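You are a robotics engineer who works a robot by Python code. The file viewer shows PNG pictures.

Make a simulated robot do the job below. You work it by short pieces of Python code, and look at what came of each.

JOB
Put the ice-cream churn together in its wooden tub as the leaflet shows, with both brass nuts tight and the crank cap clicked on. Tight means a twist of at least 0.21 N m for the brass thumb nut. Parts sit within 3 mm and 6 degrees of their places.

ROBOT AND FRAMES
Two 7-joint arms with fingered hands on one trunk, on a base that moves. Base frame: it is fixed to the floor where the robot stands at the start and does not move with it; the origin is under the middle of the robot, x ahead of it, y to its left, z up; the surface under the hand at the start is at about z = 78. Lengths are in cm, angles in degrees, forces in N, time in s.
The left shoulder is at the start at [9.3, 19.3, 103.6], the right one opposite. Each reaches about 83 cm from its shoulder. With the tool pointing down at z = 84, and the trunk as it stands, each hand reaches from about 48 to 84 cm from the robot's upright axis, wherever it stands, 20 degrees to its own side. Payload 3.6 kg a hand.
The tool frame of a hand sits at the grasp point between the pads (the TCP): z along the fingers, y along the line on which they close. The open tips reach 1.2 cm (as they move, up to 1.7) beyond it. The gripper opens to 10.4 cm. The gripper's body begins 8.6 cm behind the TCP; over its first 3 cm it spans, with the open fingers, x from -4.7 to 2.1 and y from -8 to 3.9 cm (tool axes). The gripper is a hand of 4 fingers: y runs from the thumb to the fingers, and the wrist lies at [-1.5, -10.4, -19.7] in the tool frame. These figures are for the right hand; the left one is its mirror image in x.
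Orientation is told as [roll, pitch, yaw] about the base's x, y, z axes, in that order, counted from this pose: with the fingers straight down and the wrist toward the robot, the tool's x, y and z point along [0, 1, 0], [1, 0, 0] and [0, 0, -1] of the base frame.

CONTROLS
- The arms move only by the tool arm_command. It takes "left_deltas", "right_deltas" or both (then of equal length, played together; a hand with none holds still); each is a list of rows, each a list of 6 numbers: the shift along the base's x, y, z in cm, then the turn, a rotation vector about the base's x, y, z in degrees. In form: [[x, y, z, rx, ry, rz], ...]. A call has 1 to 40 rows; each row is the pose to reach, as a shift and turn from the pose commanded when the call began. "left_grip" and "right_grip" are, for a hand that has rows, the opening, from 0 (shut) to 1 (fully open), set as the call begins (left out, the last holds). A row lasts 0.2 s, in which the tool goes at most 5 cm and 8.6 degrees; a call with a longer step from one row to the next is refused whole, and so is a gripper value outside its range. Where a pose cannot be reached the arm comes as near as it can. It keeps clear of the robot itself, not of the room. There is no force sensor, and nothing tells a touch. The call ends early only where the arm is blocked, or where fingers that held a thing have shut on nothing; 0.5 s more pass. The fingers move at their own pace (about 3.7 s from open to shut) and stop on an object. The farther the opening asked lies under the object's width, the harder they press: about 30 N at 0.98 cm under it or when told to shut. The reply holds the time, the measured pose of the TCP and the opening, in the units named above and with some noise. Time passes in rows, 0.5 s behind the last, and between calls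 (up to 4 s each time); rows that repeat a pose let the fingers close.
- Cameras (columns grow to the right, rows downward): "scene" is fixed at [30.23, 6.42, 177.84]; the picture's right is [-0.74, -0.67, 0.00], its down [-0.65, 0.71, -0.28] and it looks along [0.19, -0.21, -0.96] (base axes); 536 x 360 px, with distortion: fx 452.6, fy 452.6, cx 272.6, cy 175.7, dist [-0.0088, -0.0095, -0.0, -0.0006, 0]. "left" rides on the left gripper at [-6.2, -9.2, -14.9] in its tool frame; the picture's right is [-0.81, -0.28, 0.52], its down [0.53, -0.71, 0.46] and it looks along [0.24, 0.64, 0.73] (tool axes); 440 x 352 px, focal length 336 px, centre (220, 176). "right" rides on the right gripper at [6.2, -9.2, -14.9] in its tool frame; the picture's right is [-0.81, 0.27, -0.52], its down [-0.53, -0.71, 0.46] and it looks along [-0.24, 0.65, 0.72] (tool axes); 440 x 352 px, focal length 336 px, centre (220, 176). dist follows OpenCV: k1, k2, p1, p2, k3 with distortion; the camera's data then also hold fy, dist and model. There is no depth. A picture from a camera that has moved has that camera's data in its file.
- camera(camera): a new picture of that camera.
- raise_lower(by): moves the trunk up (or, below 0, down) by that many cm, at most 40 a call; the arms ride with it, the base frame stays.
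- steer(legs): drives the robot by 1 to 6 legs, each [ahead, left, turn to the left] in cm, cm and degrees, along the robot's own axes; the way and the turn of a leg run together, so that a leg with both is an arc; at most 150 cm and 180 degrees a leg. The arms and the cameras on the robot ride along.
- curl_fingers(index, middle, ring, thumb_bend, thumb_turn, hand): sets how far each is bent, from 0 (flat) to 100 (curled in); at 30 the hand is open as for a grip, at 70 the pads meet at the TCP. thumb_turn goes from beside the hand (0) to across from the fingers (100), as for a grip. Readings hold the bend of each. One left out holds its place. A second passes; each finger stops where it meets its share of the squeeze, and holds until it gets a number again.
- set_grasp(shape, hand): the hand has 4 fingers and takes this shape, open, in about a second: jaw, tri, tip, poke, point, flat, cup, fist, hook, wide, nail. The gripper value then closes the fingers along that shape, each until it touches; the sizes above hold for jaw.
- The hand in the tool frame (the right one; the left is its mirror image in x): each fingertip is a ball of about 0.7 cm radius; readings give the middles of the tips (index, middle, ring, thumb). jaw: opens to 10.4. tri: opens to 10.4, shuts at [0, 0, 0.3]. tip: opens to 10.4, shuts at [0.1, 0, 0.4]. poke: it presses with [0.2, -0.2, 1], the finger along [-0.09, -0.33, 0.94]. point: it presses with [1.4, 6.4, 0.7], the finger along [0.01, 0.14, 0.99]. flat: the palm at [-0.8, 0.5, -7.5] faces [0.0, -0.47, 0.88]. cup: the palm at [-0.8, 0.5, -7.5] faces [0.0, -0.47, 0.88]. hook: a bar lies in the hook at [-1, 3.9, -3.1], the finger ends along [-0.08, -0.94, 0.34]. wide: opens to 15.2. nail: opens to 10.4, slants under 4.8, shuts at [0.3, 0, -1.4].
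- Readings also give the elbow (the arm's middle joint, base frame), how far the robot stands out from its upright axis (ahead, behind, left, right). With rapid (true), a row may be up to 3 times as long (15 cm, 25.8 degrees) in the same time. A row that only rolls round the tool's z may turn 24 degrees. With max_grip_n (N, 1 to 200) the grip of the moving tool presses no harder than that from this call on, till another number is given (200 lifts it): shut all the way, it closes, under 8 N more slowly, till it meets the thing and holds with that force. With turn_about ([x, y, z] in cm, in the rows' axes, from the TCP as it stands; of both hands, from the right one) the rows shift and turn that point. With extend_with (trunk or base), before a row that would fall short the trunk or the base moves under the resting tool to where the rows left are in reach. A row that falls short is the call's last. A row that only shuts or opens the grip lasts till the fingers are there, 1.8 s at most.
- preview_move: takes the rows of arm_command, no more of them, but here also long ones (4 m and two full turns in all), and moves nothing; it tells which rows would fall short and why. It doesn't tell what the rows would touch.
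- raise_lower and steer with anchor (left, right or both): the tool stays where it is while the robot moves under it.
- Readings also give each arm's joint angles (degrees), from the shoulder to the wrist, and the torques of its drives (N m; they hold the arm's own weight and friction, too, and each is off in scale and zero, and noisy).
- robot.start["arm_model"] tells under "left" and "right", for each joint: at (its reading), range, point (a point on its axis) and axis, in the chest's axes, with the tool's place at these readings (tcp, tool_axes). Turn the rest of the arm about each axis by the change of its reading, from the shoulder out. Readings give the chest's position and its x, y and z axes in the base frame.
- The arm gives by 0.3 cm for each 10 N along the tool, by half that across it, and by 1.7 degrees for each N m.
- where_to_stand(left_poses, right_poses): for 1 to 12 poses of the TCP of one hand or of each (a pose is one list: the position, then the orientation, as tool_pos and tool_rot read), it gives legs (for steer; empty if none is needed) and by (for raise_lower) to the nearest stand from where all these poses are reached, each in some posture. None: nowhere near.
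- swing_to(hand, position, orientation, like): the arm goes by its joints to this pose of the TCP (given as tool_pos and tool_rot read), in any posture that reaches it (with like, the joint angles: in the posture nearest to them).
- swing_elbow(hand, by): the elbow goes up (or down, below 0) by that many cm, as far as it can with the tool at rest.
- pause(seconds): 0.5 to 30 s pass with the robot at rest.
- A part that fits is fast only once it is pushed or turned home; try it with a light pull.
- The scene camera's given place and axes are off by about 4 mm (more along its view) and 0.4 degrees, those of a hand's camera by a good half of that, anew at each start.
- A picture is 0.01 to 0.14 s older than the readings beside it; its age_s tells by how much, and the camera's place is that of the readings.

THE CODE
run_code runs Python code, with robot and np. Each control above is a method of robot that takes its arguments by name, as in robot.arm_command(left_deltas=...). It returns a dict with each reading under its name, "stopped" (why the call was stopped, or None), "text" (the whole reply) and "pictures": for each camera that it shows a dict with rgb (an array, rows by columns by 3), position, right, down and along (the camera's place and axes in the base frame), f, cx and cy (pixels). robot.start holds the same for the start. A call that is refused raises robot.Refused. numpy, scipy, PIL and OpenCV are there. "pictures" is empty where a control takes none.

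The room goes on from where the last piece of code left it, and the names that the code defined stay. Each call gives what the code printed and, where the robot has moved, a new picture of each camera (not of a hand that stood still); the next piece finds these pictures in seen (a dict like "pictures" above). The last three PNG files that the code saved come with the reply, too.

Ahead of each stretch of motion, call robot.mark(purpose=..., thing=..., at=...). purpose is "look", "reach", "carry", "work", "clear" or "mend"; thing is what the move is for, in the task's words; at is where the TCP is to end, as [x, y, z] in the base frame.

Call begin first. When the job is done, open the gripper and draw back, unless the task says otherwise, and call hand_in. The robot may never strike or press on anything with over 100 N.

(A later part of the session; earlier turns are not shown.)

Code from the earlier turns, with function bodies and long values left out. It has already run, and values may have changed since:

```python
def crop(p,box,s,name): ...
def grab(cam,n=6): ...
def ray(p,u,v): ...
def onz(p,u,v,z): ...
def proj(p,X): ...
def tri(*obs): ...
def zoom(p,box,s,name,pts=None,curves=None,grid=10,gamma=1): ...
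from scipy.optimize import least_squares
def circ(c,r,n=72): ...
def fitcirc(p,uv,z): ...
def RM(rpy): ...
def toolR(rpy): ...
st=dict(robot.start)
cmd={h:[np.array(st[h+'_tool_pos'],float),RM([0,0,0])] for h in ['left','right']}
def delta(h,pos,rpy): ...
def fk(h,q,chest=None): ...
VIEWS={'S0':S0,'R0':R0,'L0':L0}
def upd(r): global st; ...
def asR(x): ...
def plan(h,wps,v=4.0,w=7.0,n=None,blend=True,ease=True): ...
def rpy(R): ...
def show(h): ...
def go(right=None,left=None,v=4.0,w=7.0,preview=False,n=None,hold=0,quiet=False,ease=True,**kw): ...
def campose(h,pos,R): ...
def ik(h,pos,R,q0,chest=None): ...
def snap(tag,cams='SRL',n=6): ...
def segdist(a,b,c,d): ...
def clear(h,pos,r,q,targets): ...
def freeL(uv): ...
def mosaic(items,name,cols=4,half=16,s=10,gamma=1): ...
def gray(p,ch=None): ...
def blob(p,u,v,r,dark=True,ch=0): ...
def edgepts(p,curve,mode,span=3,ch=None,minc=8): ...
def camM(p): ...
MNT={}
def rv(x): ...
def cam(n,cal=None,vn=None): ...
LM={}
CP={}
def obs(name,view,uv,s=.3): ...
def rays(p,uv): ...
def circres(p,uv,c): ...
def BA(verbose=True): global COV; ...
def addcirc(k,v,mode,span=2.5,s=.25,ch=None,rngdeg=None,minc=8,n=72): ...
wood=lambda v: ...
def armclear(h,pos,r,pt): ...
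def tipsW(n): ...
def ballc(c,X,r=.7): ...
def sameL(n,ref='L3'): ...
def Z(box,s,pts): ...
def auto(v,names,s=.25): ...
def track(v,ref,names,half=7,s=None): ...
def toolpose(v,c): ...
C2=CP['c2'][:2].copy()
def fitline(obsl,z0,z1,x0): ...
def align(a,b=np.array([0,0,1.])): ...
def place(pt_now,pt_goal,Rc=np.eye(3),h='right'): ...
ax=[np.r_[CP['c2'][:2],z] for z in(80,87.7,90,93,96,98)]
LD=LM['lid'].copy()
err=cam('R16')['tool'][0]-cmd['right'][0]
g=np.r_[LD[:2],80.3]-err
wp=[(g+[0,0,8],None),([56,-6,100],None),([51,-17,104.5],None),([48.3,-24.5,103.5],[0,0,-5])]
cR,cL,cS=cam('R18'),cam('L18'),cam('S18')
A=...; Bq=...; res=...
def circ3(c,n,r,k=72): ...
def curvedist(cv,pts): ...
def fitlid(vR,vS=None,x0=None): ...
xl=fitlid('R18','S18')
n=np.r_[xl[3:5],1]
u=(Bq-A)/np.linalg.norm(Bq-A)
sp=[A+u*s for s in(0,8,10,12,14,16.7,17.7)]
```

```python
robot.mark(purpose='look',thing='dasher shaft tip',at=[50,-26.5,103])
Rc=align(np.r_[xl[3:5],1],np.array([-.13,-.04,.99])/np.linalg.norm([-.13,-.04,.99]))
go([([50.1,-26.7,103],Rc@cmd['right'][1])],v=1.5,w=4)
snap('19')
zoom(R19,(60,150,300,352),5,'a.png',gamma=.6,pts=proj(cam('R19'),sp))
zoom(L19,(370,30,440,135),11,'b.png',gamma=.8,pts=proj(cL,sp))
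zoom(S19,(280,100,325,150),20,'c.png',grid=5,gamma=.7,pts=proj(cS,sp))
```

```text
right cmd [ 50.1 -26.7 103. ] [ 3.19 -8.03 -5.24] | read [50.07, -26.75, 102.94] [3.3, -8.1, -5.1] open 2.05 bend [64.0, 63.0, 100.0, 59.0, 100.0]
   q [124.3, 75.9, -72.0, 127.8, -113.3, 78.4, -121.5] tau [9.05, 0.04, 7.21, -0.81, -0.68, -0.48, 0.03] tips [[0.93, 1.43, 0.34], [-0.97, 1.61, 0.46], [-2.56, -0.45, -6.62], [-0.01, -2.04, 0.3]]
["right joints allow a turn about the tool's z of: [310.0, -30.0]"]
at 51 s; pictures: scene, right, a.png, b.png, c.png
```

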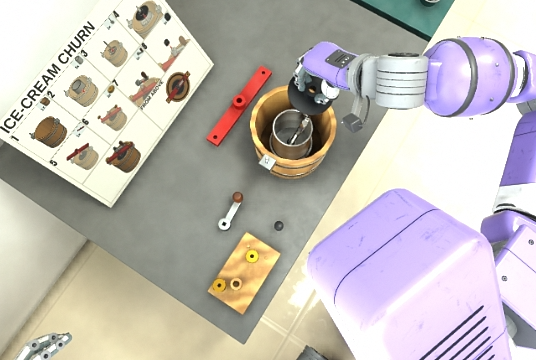

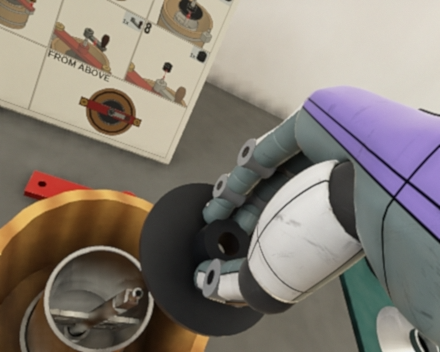

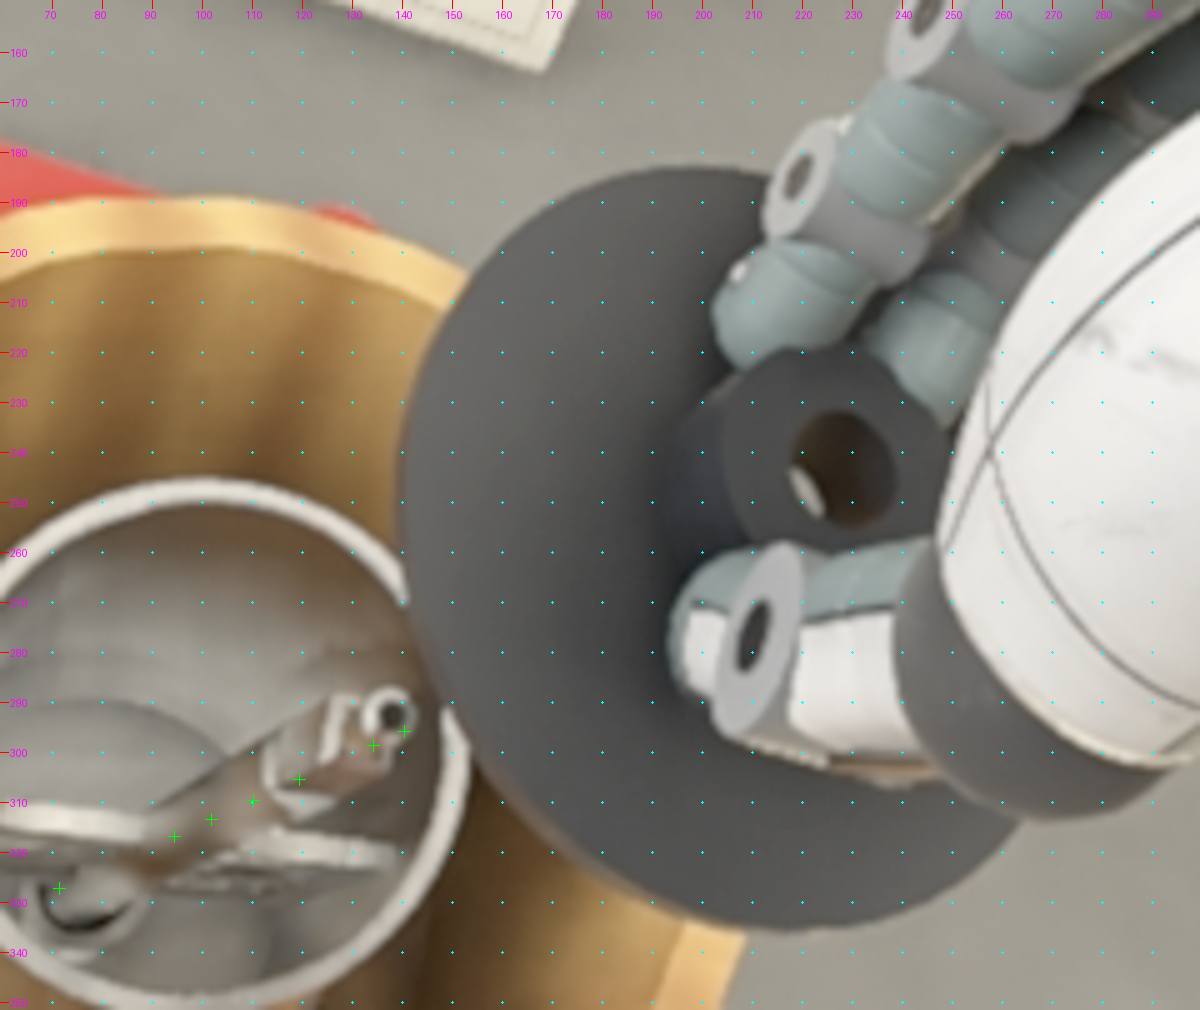

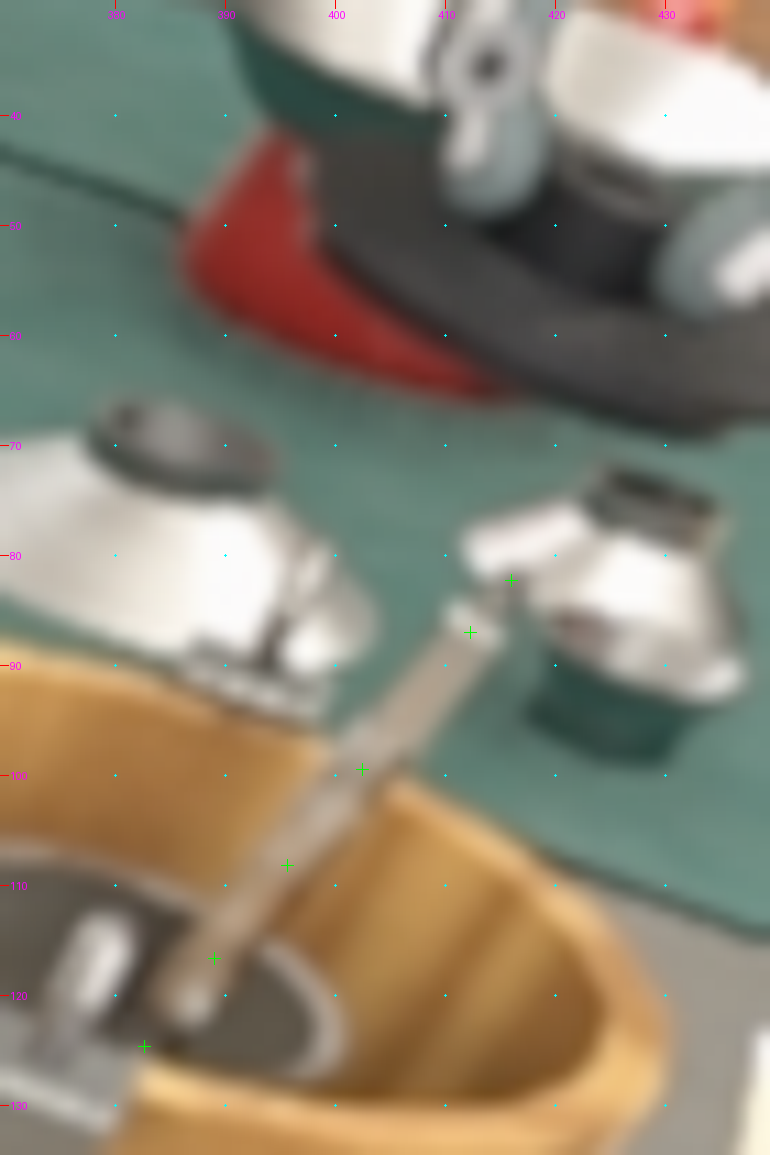

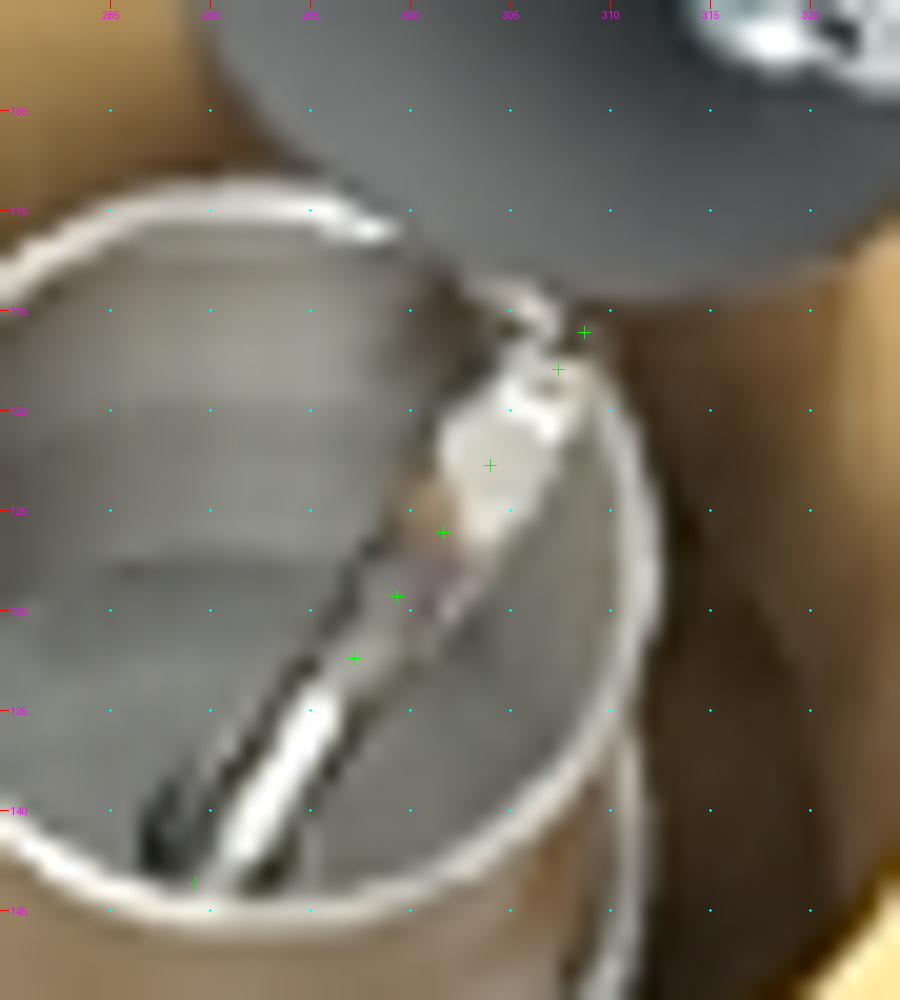

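```python
auto('R19',['hL']);addcirc('c2','R19','ridge',4,ch=2,rngdeg=[(-50,170)])
BA(['c2'])
cR,cL,cS=cam('R19'),cam('L18'),cam('S19')
pin,e=tri((cR,137.7,292.5),(cL,416,82.2));print(pin,e,proj(cS,pin))
pin=onz(cR,137.7,292.5,pin[2]);print(pin)
A,Bq,res=fitline([(cR,[(137.7,292.5),(120,303),(103,312.5)]),(cam('R18'),[(140,277),(128,279)]),(cL,[(412.5,86.5),(405,96),(396.5,107),(388,118)]),(cS,[(304.2,123),(300.7,128),(297.5,132.5)])],80,pin[2],C2);print(A,Bq,res)
xl=fitlid('R19','S19',np.r_[cR['tool'][0]+[.2,-.3,.2],-.13,-.04,.63]);n=np.r_[xl[3:5],1]
print(onz(cR,228,243,xl[2]),cR['tool'][1].T@(xl[:3]-cR['tool'][0]))
zoom(S19,(280,65,340,125),15,'c.png',grid=0,gamma=.6,curves=[proj(cS,circ3(xl[:3]-d*n,n,r)) for d,r in[(0,xl[5]),(1.46,4.41),(1.8,4.41)]])
zoom(L19,(370,25,440,95),11,'b.png',gamma=.6,grid=0,curves=[proj(cL,circ3(xl[:3]-d*n,n,r)) for d,r in[(0,1.5),(1.46,4.41),(2.45,3.8)]])
```

```text
R19 hL [ 0.52 -0.18]; 
cost 140.0 n 1383
S [-0.04  0.01 -0.01 -0.05  0.42 -0.11] +- [0.21 0.21 0.14 0.12 0.12 0.07]
R [ 0.31  0.13  0.14 -0.02  0.01 -0.09] +- [0.09 0.09 0.11 0.08 0.08 0.07]
L [-0.2   0.02 -0.22 -0.2  -0.03  0.09] +- [0.11 0.11 0.11 0.1  0.1  0.1 ]
c2 [ 51.11 -23.65  89.21   4.06] +- [0.11 0.09 0.12 0.01] {'R8': (43, 0.08), 'L8': (45, 0.18), 'S9': (63, 0.2), 'R12': (21, 0.09), 'R18': (32, 0.11), 'R19': (45, 0.13)}
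[ 48.36 -24.44  97.56] [0.03240462342804593, 0.03240462342802067] [307.83 116.89]
[ 48.39 -24.44  97.56]
[ 51.08 -23.59  80.  ] [ 48.31 -24.39  97.56] [ 0.19 -0.23 -0.13 -0.13  0.44  0.14  0.18  0.08 -0.03 -0.3  -0.26 -0.18]
lid [ 50.21 -27.14 103.04  -0.13  -0.03   0.64] tilt [-7.66 -1.6 ] 0.13197533566056702 tool [ 50.06 -26.83 102.86]
[ 50.18 -27.08 103.04] [-0.28  0.21 -0.17]
at 51 s; pictures: c.png, b.png
```

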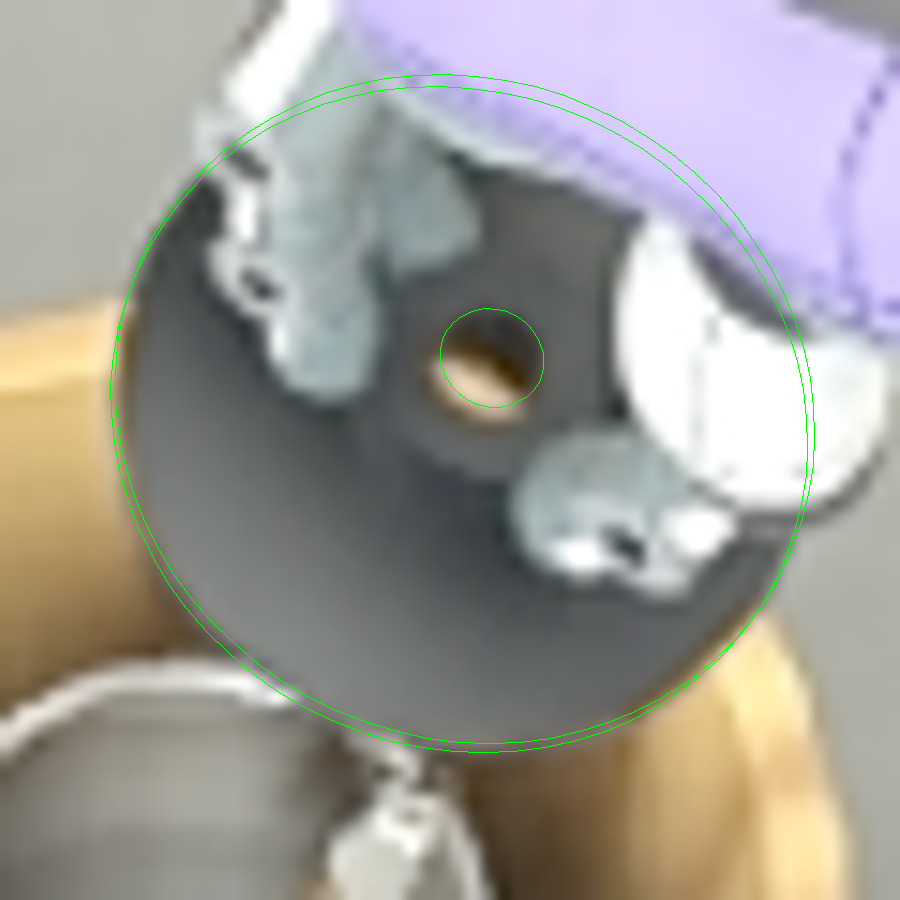

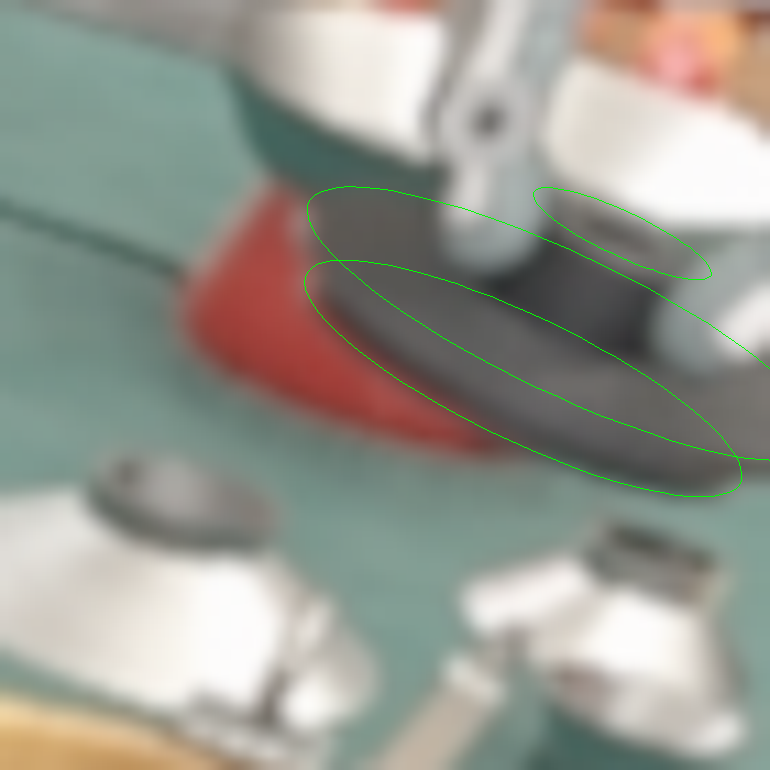

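```python
robot.mark(purpose='carry',thing='can lid',at=[51,-23.4,90.8])
pin=np.array([48.37,-24.43,97.56]);u=(pin-A)/np.linalg.norm(pin-A)
def intool(v,X,vec=False):
    p,T=cam(v)['tool'];return T.T@(np.array(X)-(0 if vec else p))
def now(r=None,h='right'):
    pic=(r['pictures'][h] if r and h in r['pictures'] else robot.camera(camera=h)['pictures'][h]);v=dict(pic);v['read']=[np.array(st[h+'_tool_pos']),np.array(st[h+'_tool_rot'])]
    return toolpose(v,h[0].upper())
def world(x,r=None,h='right'):
    p,T=now(r,h);return p+T@x
H=np.array([50.18,-27.05,103.0]);hT=intool('R19',H);nT=intool('R19',n/np.linalg.norm(n),True)
p1,Rr=place(H,pin+u*2.8,align(n,u))
r=go([(p1+[0,0,1],Rr),(p1,None)],v=1.5)
Hn=world(hT,r);print(Hn,pin+u*2.8)
p2,_=place(Hn,pin+u*2.2);p3,_=place(Hn,pin-u*.5)
r=go([(p2,None),(p3,None)],v=.6)
snap('20');print(world(hT,r),pin-u*.5)
zoom(R20,(120,150,300,352),5,'a.png',gamma=.6,pts=proj(cam('R20'),[pin]),grid=0)
zoom(L20,(370,30,440,135),9,'b.png',gamma=.8,pts=proj(cL,[pin-u*s for s in(0,4,6,8)]),grid=0)
```

```text
right cmd [ 47.86 -24.21 100.33] [ 4.41 -9.09 -5.3 ] | read [47.84, -24.02, 100.39] [4.3, -9.1, -5.2] open 2.05 bend [64.0, 63.0, 100.0, 59.0, 100.0]
   q [121.0, 76.6, -73.1, 136.3, -118.9, 78.0, -112.5] tau [9.14, -0.04, 7.04, -1.28, -0.62, -0.26, 0.08] tips [[0.93, 1.43, 0.34], [-0.97, 1.61, 0.46], [-2.56, -0.45, -6.62], [-0.01, -2.04, 0.3]]
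["right joints allow a turn about the tool's z of: [310.0, -40.0]"]
[ 47.96 -24.26 100.54] [ 47.94 -24.56 100.32]
right cmd [ 48.35 -24.36  96.85] [ 4.41 -9.09 -5.3 ] | read [48.28, -24.14, 96.78] [4.3, -9.2, -5.2] open 2.05 bend [64.0, 63.0, 100.0, 59.0, 100.0]
   q [115.6, 77.3, -75.8, 136.4, -125.8, 73.5, -110.6] tau [8.46, 0.88, 6.56, -1.1, -0.67, -0.28, 0.01] tips [[0.93, 1.43, 0.34], [-0.97, 1.61, 0.46], [-2.56, -0.45, -6.62], [-0.01, -2.04, 0.3]]
["right joints allow a turn about the tool's z of: [310.0, -40.0]"]
[ 48.44 -24.42  96.86] [ 48.45 -24.41  97.07]
at 54 s; pictures: scene, right, a.png, b.png
```

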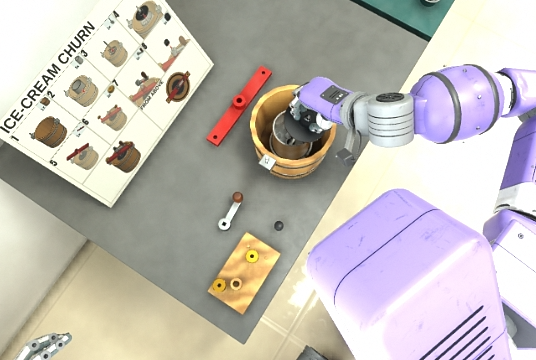

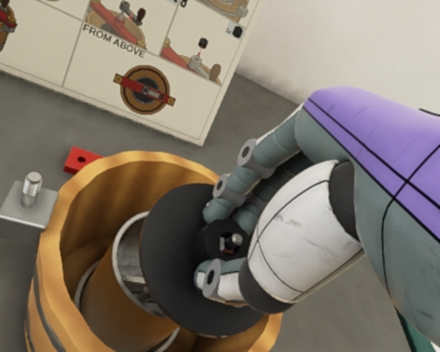

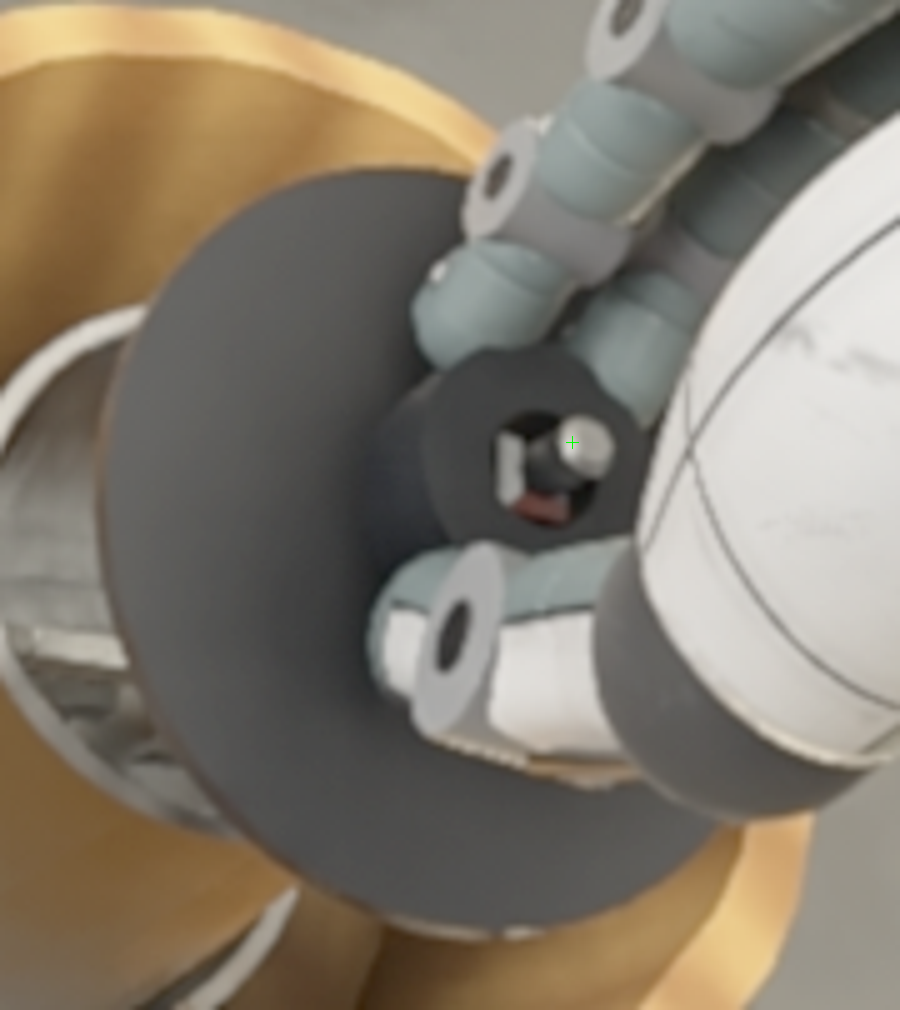

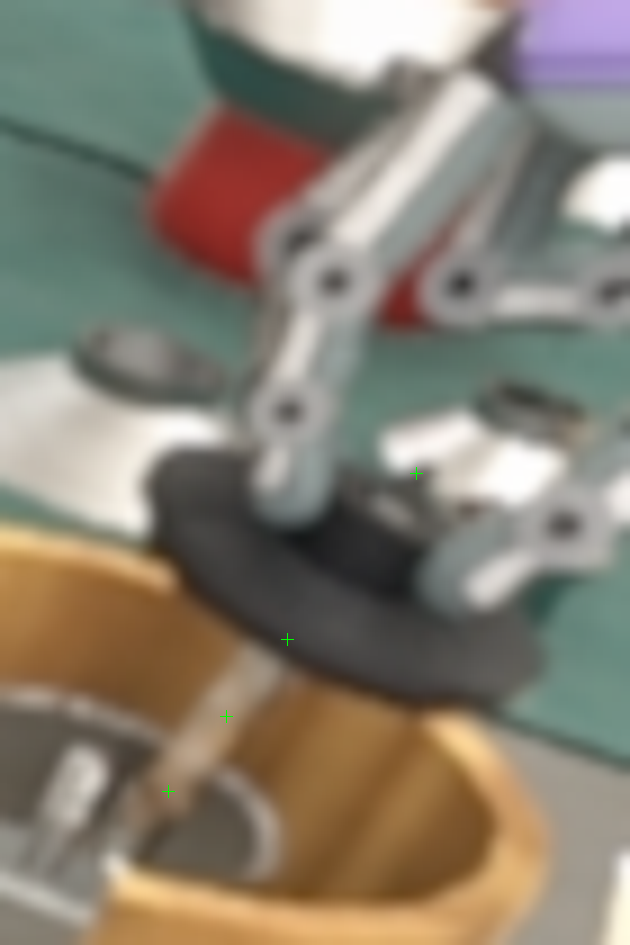

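```python
Hn=world(hT);nn=now()[1]@nT
pa,_=place(Hn,Hn-u*1.3)
C2=CP['c2'][:2].copy()
pb,Rb=place(Hn,np.r_[C2,94.6],align(nn))
r=go([(pa,None),(pb,Rb),(pb-[0,0,2.2],None)],v=.7,w=2.5)
snap('21');print(world(hT,r),C2)
xl=fitlid('R21',None,np.r_[world(hT,r),0,0,.63]);n=np.r_[xl[3:5],1]
zoom(R21,(60,120,330,352),4,'a.png',gamma=.6,grid=0,curves=[proj(cam('R21'),circ(np.r_[C2,z],rr)) for z,rr in[(89.2,4.05),(xl[2]-1.46,4.41)]])
zoom(L21,(340,40,440,140),9,'b.png',gamma=.8,pts=proj(cL,ax),grid=0)
zoom(S21,(260,95,325,160),14,'c.png',gamma=.7,curves=[proj(cS,circ(np.r_[C2,z],rr)) for z,rr in[(89.2,4.05),(xl[2]-1.7,4.41)]],grid=0)
```

```text
right cmd [ 51.02 -23.59  92.4 ] [ 1.11 -0.53 -5.03] | read [51.0, -23.68, 92.37] [0.9, -0.4, -4.9] open 2.05 bend [64.0, 63.0, 100.0, 59.0, 100.0]
   q [117.0, 68.2, -82.8, 125.4, -123.3, 75.3, -114.2] tau [10.63, 1.16, 7.02, -0.47, -0.68, -0.42, 0.04] tips [[0.93, 1.43, 0.34], [-0.97, 1.61, 0.46], [-2.56, -0.45, -6.62], [-0.01, -2.04, 0.3]]
["right joints allow a turn about the tool's z of: [310.0, -40.0]"]
[ 51.21 -23.87  92.5 ] [ 51.11 -23.65]
lid [ 51.22 -23.98  92.12  -0.04  -0.1    0.8 ] tilt [-2.14 -5.7 ] 0.82052078402039 tool [ 51.08 -23.65  92.37]
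at 57 s; pictures: scene, right, a.png, b.png, c.png
```

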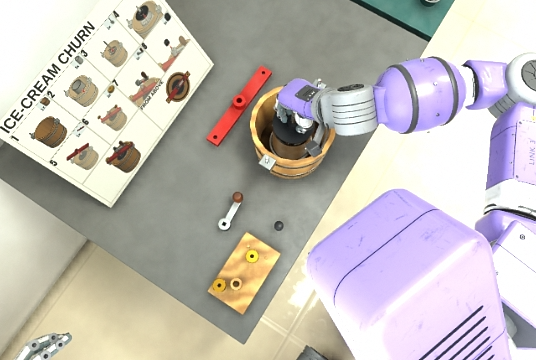

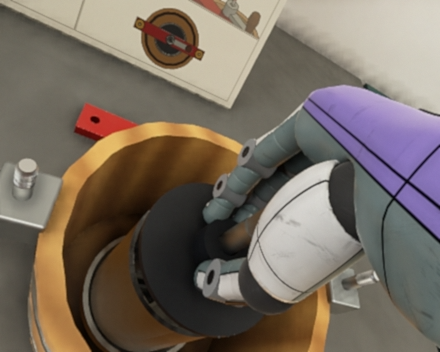

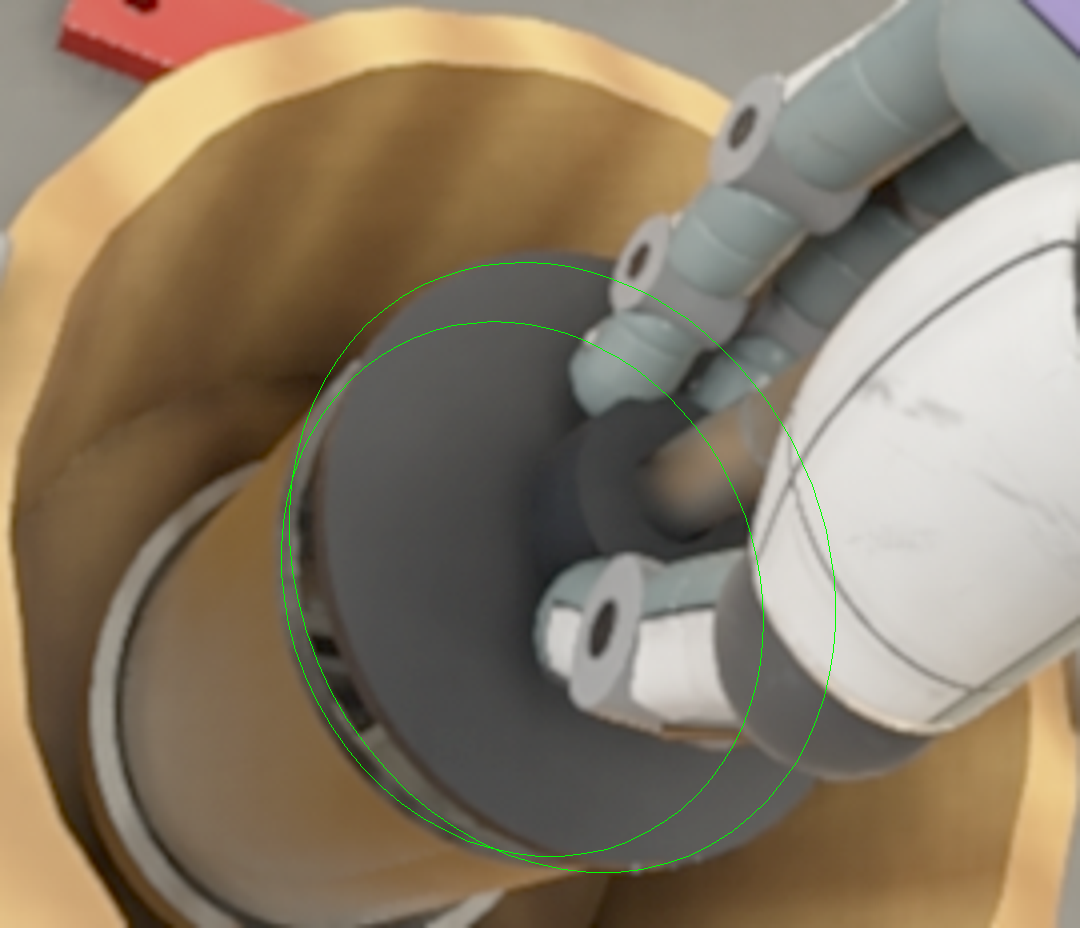

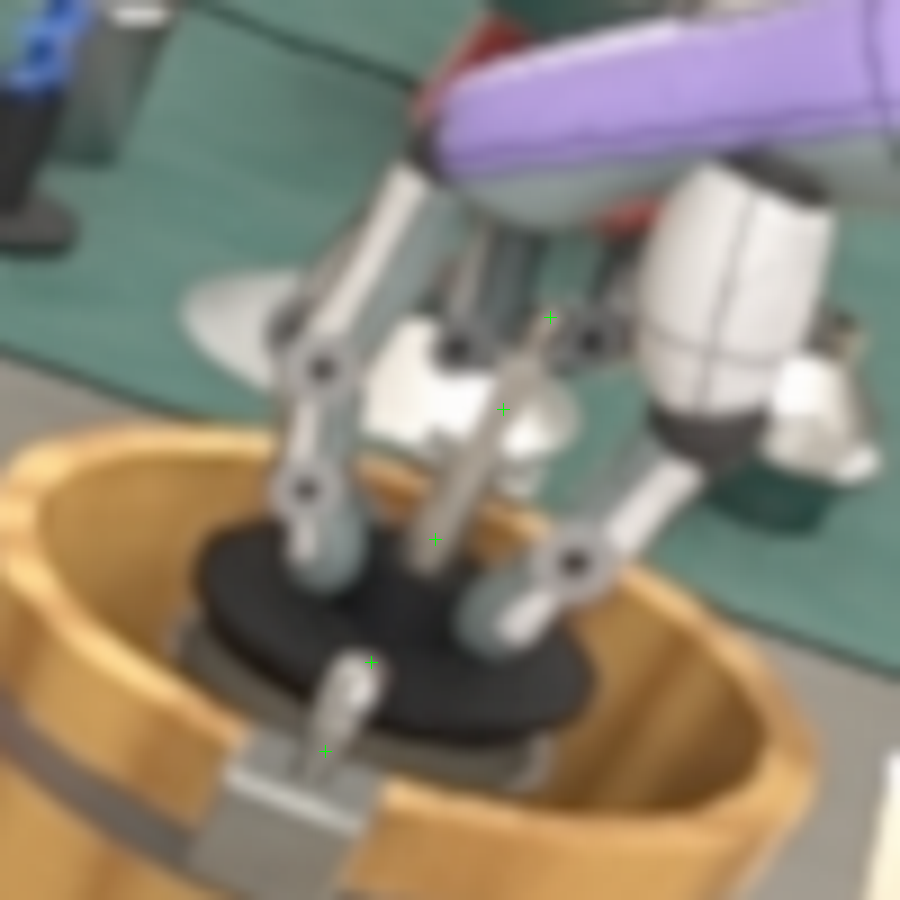

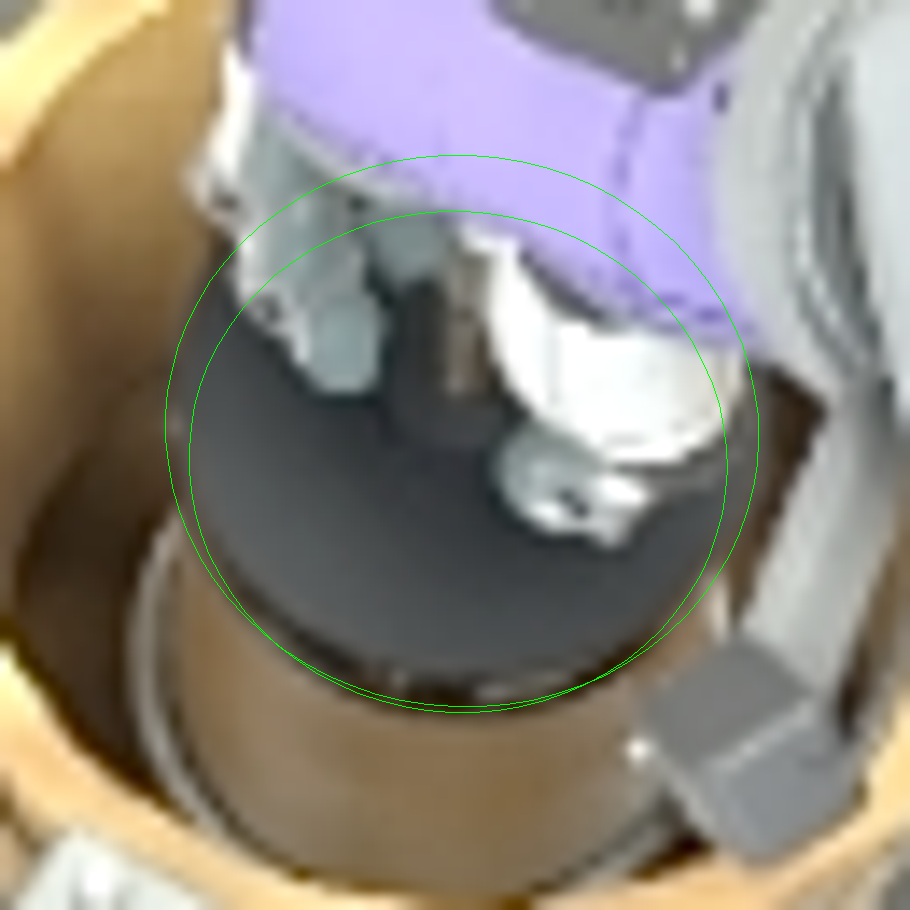

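```python
auto('R21',['hL']);print(blob(R21,*proj(cam('R21'),LM['studL']),11,dark=False),proj(cam('R21'),LM['studL']))
BA([]);p,T=cam('R21')['tool'];Hn=p+T@hT;print(Hn)
pa,_=place(Hn,np.r_[C2,92.1]);pb,_=place(Hn,np.r_[C2,90.7])
r=go([(pa,None),(pb,None)],v=.35)
snap('22');print(world(hT,r),C2)
zoom(R22,(60,120,330,352),4,'a.png',gamma=.6,grid=0,curves=[proj(cam('R22'),circ(np.r_[C2,z],rr)) for z,rr in[(89.5,4.41)]])
zoom(L22,(340,40,440,140),9,'b.png',gamma=.8,pts=proj(cL,ax),grid=0,curves=[proj(cL,circ(np.r_[C2,z],rr)) for z,rr in[(89.5,4.41)]])
zoom(S22,(260,95,325,160),14,'c.png',gamma=.7,curves=[proj(cS,circ(np.r_[C2,z],rr)) for z,rr in[(89.3,4.41)]],grid=0)
```

```text
R21 hL [0.1  0.03]; 
(26.98646770435638, 164.93193647010483) [ 26.64 165.55]
cost 140.1 n 1391
S [-0.04  0.01 -0.02 -0.05  0.43 -0.11] +- [0.21 0.21 0.14 0.12 0.12 0.07]
R [ 0.31  0.12  0.14 -0.02  0.01 -0.09] +- [0.09 0.09 0.11 0.08 0.08 0.07]
L [-0.2   0.01 -0.22 -0.2  -0.03  0.09] +- [0.11 0.1  0.11 0.09 0.1  0.1 ]
[ 51.21 -23.86  92.5 ]
right cmd [ 50.92 -23.38  90.6 ] [ 1.11 -0.53 -5.03] | read [50.88, -23.32, 90.82] [1.1, -0.6, -4.9] open 2.08 bend [65.0, 63.0, 100.0, 59.0, 100.0]
   q [115.0, 67.8, -83.6, 125.9, -126.1, 74.3, -112.5] tau [8.55, 0.2, 5.69, -0.57, -0.32, 0.01, 0.04] tips [[0.93, 1.43, 0.34], [-0.98, 1.67, 0.37], [-2.56, -0.45, -6.62], [-0.01, -2.04, 0.3]]
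["right joints allow a turn about the tool's z of: [310.0, -40.0]"]
[ 51.   -23.54  90.93] [ 51.11 -23.65]
at 59 s; pictures: scene, right, a.png, b.png, c.png
```

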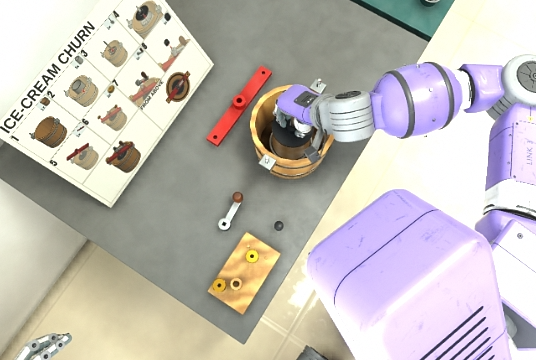

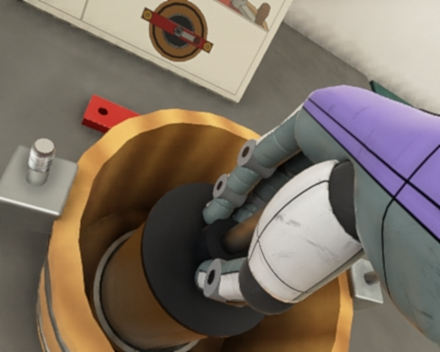

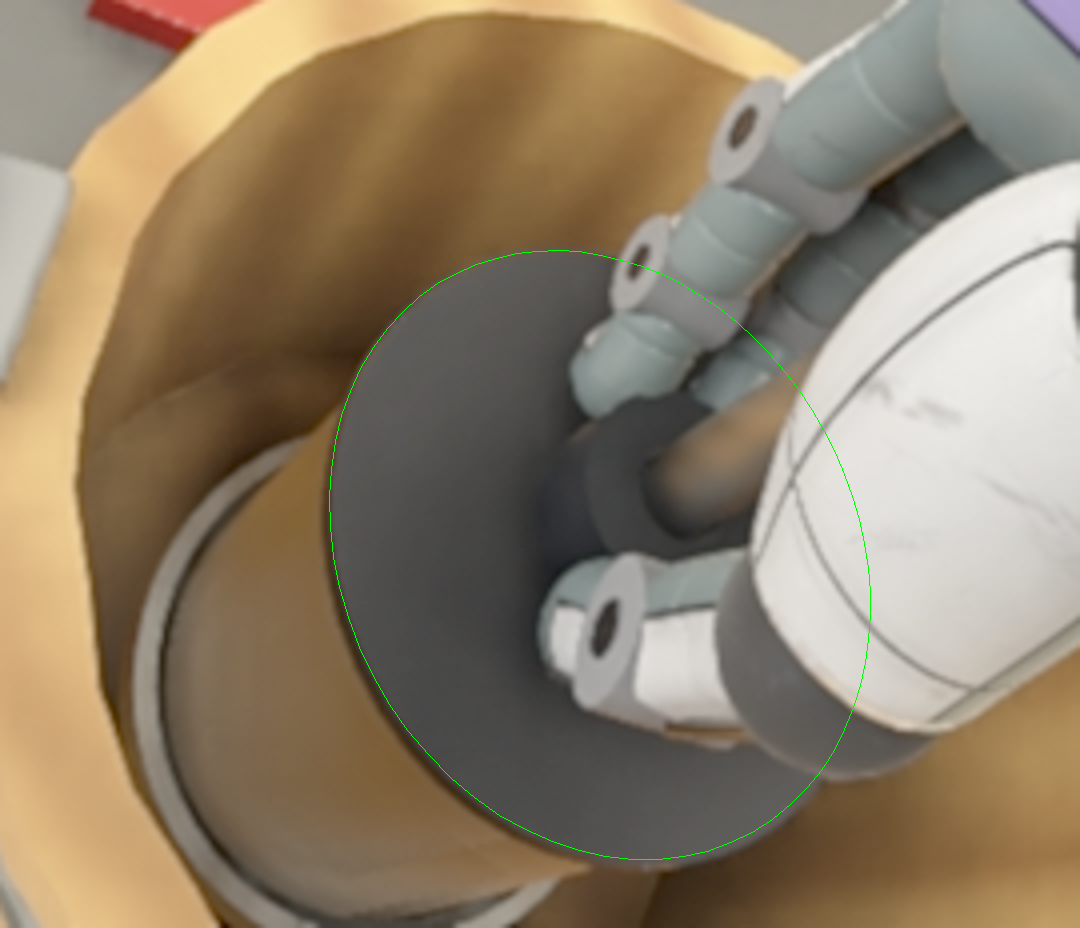

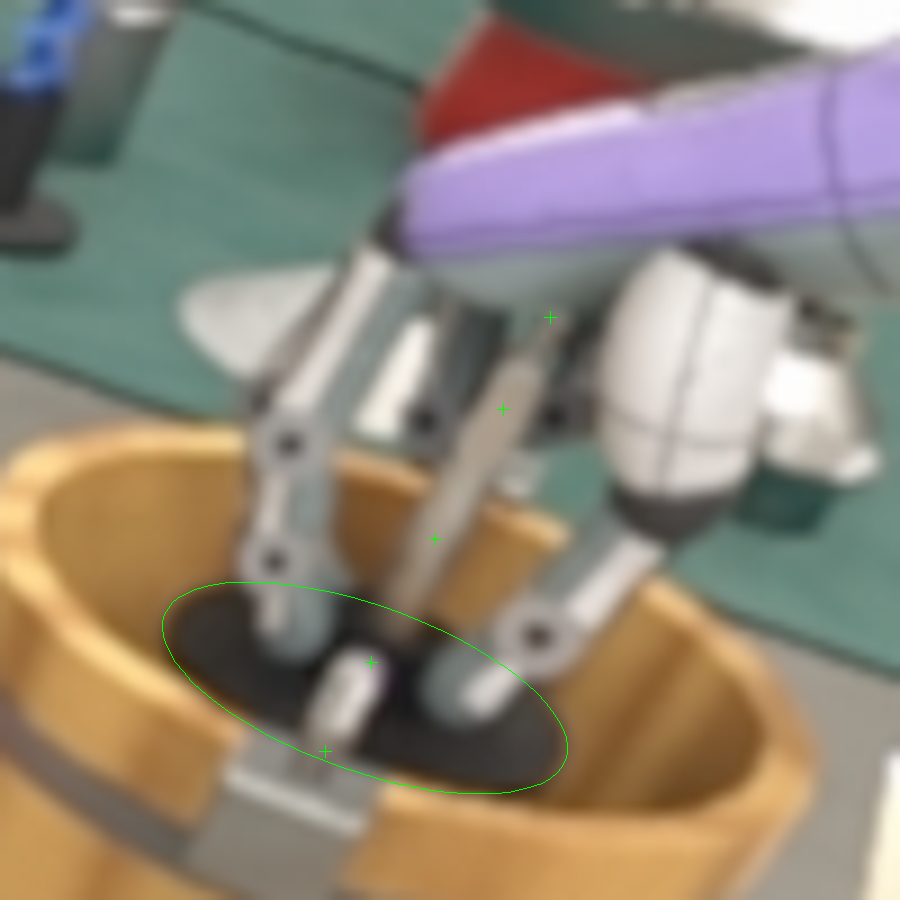

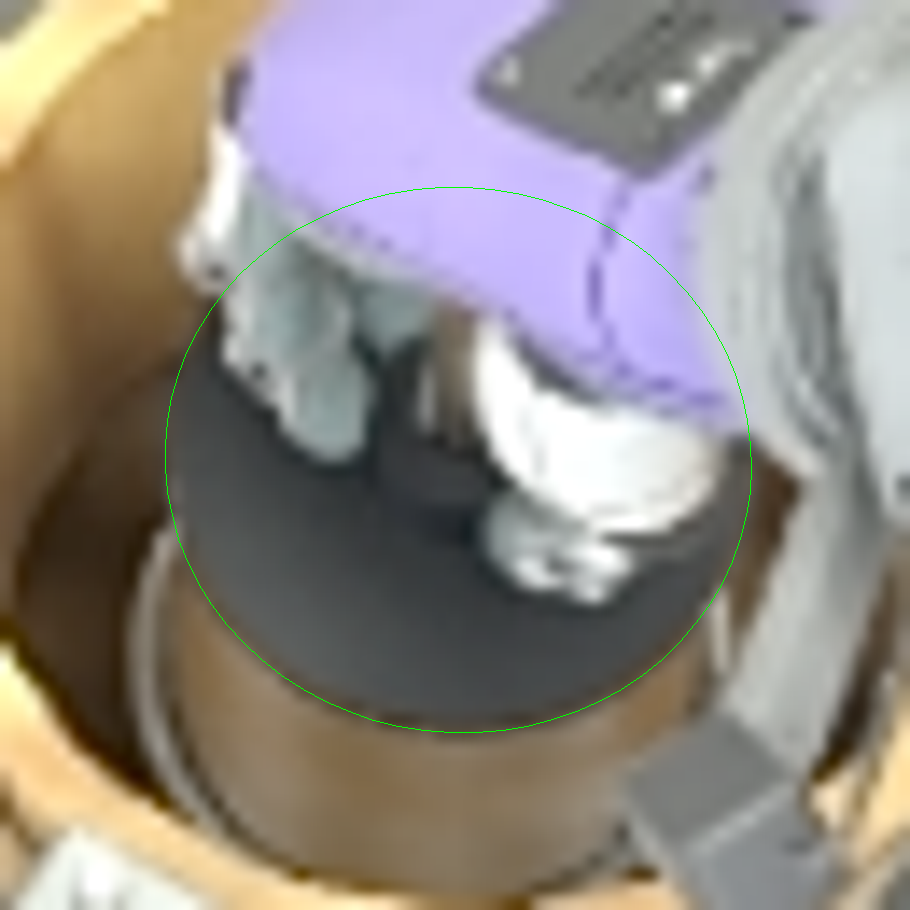

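```python
BS=LM['boss'].copy();print(BS,LM['hL'],LM['hR'],LM['studL'],LM['studR'],LM['lugA'])
yawof=lambda d:np.degrees(np.arctan2(-d[0],d[1]))
print(yawof(LM['hL']-LM['hR']),yawof(LM['studL']-LM['studR']))
top=np.r_[C2,97.8]
for o in([0,0,9],[0,8,14],[0,8,20],[0,10,16],[0,12,20]):
    gb=np.r_[BS[:2],80.65];T=toolR(o);rimT=(circ(CP['rim'][:3],8.9)-gb)@T;m=rimT[(rimT[:,0]>-4.7)&(rimT[:,0]<2.4)&(rimT[:,1]>-14)]
    print(o,armclear('right',gb,o,top),'rim in tool',m[m[:,1].argmax()],'cam',gb+T@MNT['R'][0])
    p=cmd['right'][0]
    go([(p+[0,0,9.5],None),([62,-23,99],o),(gb+[0,0,10],None),(gb,None),(gb+[0,0,21],None),([51.2,-23.8,102],np.array(o)+[0,0,1.2]),([51.2,-23.8,94],None)],preview=True,v=4.5)
```

```text
[ 66.72 -23.05  81.3 ] [ 65.19 -13.14  79.25] [ 68.23 -32.98  79.26] [ 49.49 -13.88  93.98] [ 52.9  -33.67  93.99] [ 50.63 -12.5   91.49]
8.694982331590834 9.776286946818443
[0, 0, 9] (np.float64(5.7), array([ 31.26, -39.24, 105.17]), array([ 106.96,   45.21,  -86.01,   77.95, -118.09,   48.4 , -147.4 ]), np.float64(0.0)) rim in tool [  1.87  -6.56 -10.42] cam [ 56.67 -18.36  95.55]
24 rows: every row is in reach
[0, 8, 14] (np.float64(7.3), array([ 32.97, -36.95, 104.84]), array([ 106.69,   39.92,  -81.14,   67.71, -108.12,   56.55, -163.97]), np.float64(0.0)) rim in tool [ 1.67 -7.85 -9.42] cam [ 58.4  -18.73  96.69]
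25 rows: every row is in reach
[0, 8, 20] (np.float64(8.1), array([ 33.4 , -36.96, 106.89]), array([ 112.58,   40.  ,  -91.97,   65.84,  -97.27,   51.  , -172.  ]), np.float64(0.02)) rim in tool [ 2.33 -7.64 -9.45] cam [ 57.99 -19.63  96.69]
26 rows: every row is in reach
[0, 10, 16] (np.float64(7.5), array([ 33.46, -36.21, 104.75]), array([ 106.63,   38.27,  -79.81,   64.54, -106.16,   58.83, -168.72]), np.float64(0.0)) rim in tool [ 1.89 -8.11 -9.15] cam [ 58.79 -18.87  96.92]
25 rows: every row is in reach
[0, 12, 20] (np.float64(8.4), array([ 34.52, -35.62, 108.77]), array([ 118.01,   36.97, -101.57,   62.52,  -90.5 ,   51.02, -172.  ]), np.float64(0.37)) rim in tool [ 2.33 -8.28 -8.9 ] cam [ 59.06 -19.24  97.14]
26 rows: right hand would fall short: row 12, 13, 14, 15, 16, 17 (row 12: joint 7 at its end (1 is at the shoulder); short by 2.8 cm and 0.0 degrees; another posture of the arm reaches the last pose; with extend_with the robot looks for a place from which the rows are in reach)
at 59 s; pictures: scene
```

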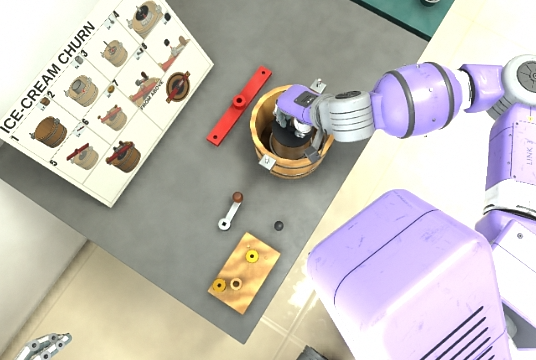

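```python
def forearmgap(q,pt,h='right'):
    _,_,pts=fk(h,q);w,e=pts[5],pts[3];s=np.linspace(0,29,59);rad=np.interp(s,[0,3,5,7,11,15,18,22,29],[5.6,5,4.9,5.7,6.3,5.8,4.2,4,5.5])
    return (np.linalg.norm(w+s[:,None]*(e-w)/np.linalg.norm(e-w)-pt,axis=1)-rad).min()
for o in([0,8,17],[3,8,17],[5,8,15],[5,6,18],[5,8,20],[8,8,15]):
    q,e=ik('right',gb,o,st['right_joint angles']);print(o,round(forearmgap(q,top),1),round(forearmgap(q,LM['studR']),1),q[6].round(),round(e,2))
OB=[3,8,17]
robot.mark(purpose='clear',thing='can lid',at=[51,-23.5,100])
p=cmd['right'][0]+[.15,-.2,.15]
go([(p,None)],right_grip=.45,quiet=True)
robot.mark(purpose='reach',thing='red cross bar',at=gb.round(1).tolist())
go([(p+[0,0,9.8],None),([57,-23.4,101],[1,3,5]),([65.5,-23.1,96],OB),(gb+[0,0,7],None)],v=2.8)
snap('23');print(st['right_elbow'],forearmgap(st['right_joint angles'],top))
zoom(R23,(0,120,330,352),4,'a.png',grid=0,pts=proj(cam('R23'),[LM[k] for k in('hL','boss','hR')]))
zoom(L23,(250,0,440,170),6,'b.png',pts=proj(cL,ax),grid=0)
```

```text
[0, 8, 17] 1.8 3.5 -169.0 0.0
[3, 8, 17] 2.3 3.0 -171.0 0.0
[5, 8, 15] 2.5 2.8 -169.0 0.0
[5, 6, 18] 3.1 3.1 -172.0 0.03
[5, 8, 20] 3.1 3.8 -172.0 0.6
[8, 8, 15] 3.0 2.4 -172.0 0.0
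["right joints allow a turn about the tool's z of: [310.0, -40.0]"]
right cmd [ 66.72 -23.05  87.65] [ 3.  8. 17.] | read [66.5, -22.91, 87.72] [2.9, 8.0, 17.1] open 4.71 bend [51.0, 52.0, 95.0, 52.0, 100.0]
   q [112.3, 41.5, -78.2, 69.0, -101.1, 63.5, -168.9] tau [16.2, 1.15, 6.95, 0.16, -0.14, -0.55, 0.08] tips [[0.84, 3.09, 0.49], [-0.88, 3.02, 0.39], [-2.49, -0.63, -5.63], [-0.05, -3.21, 0.35]]
["right joints allow a turn about the tool's z of: [100.0, 0.0]"]
[33.09, -37.77, 108.05] 6.787883876867374
at 63 s; pictures: scene, right, a.png, b.png
```

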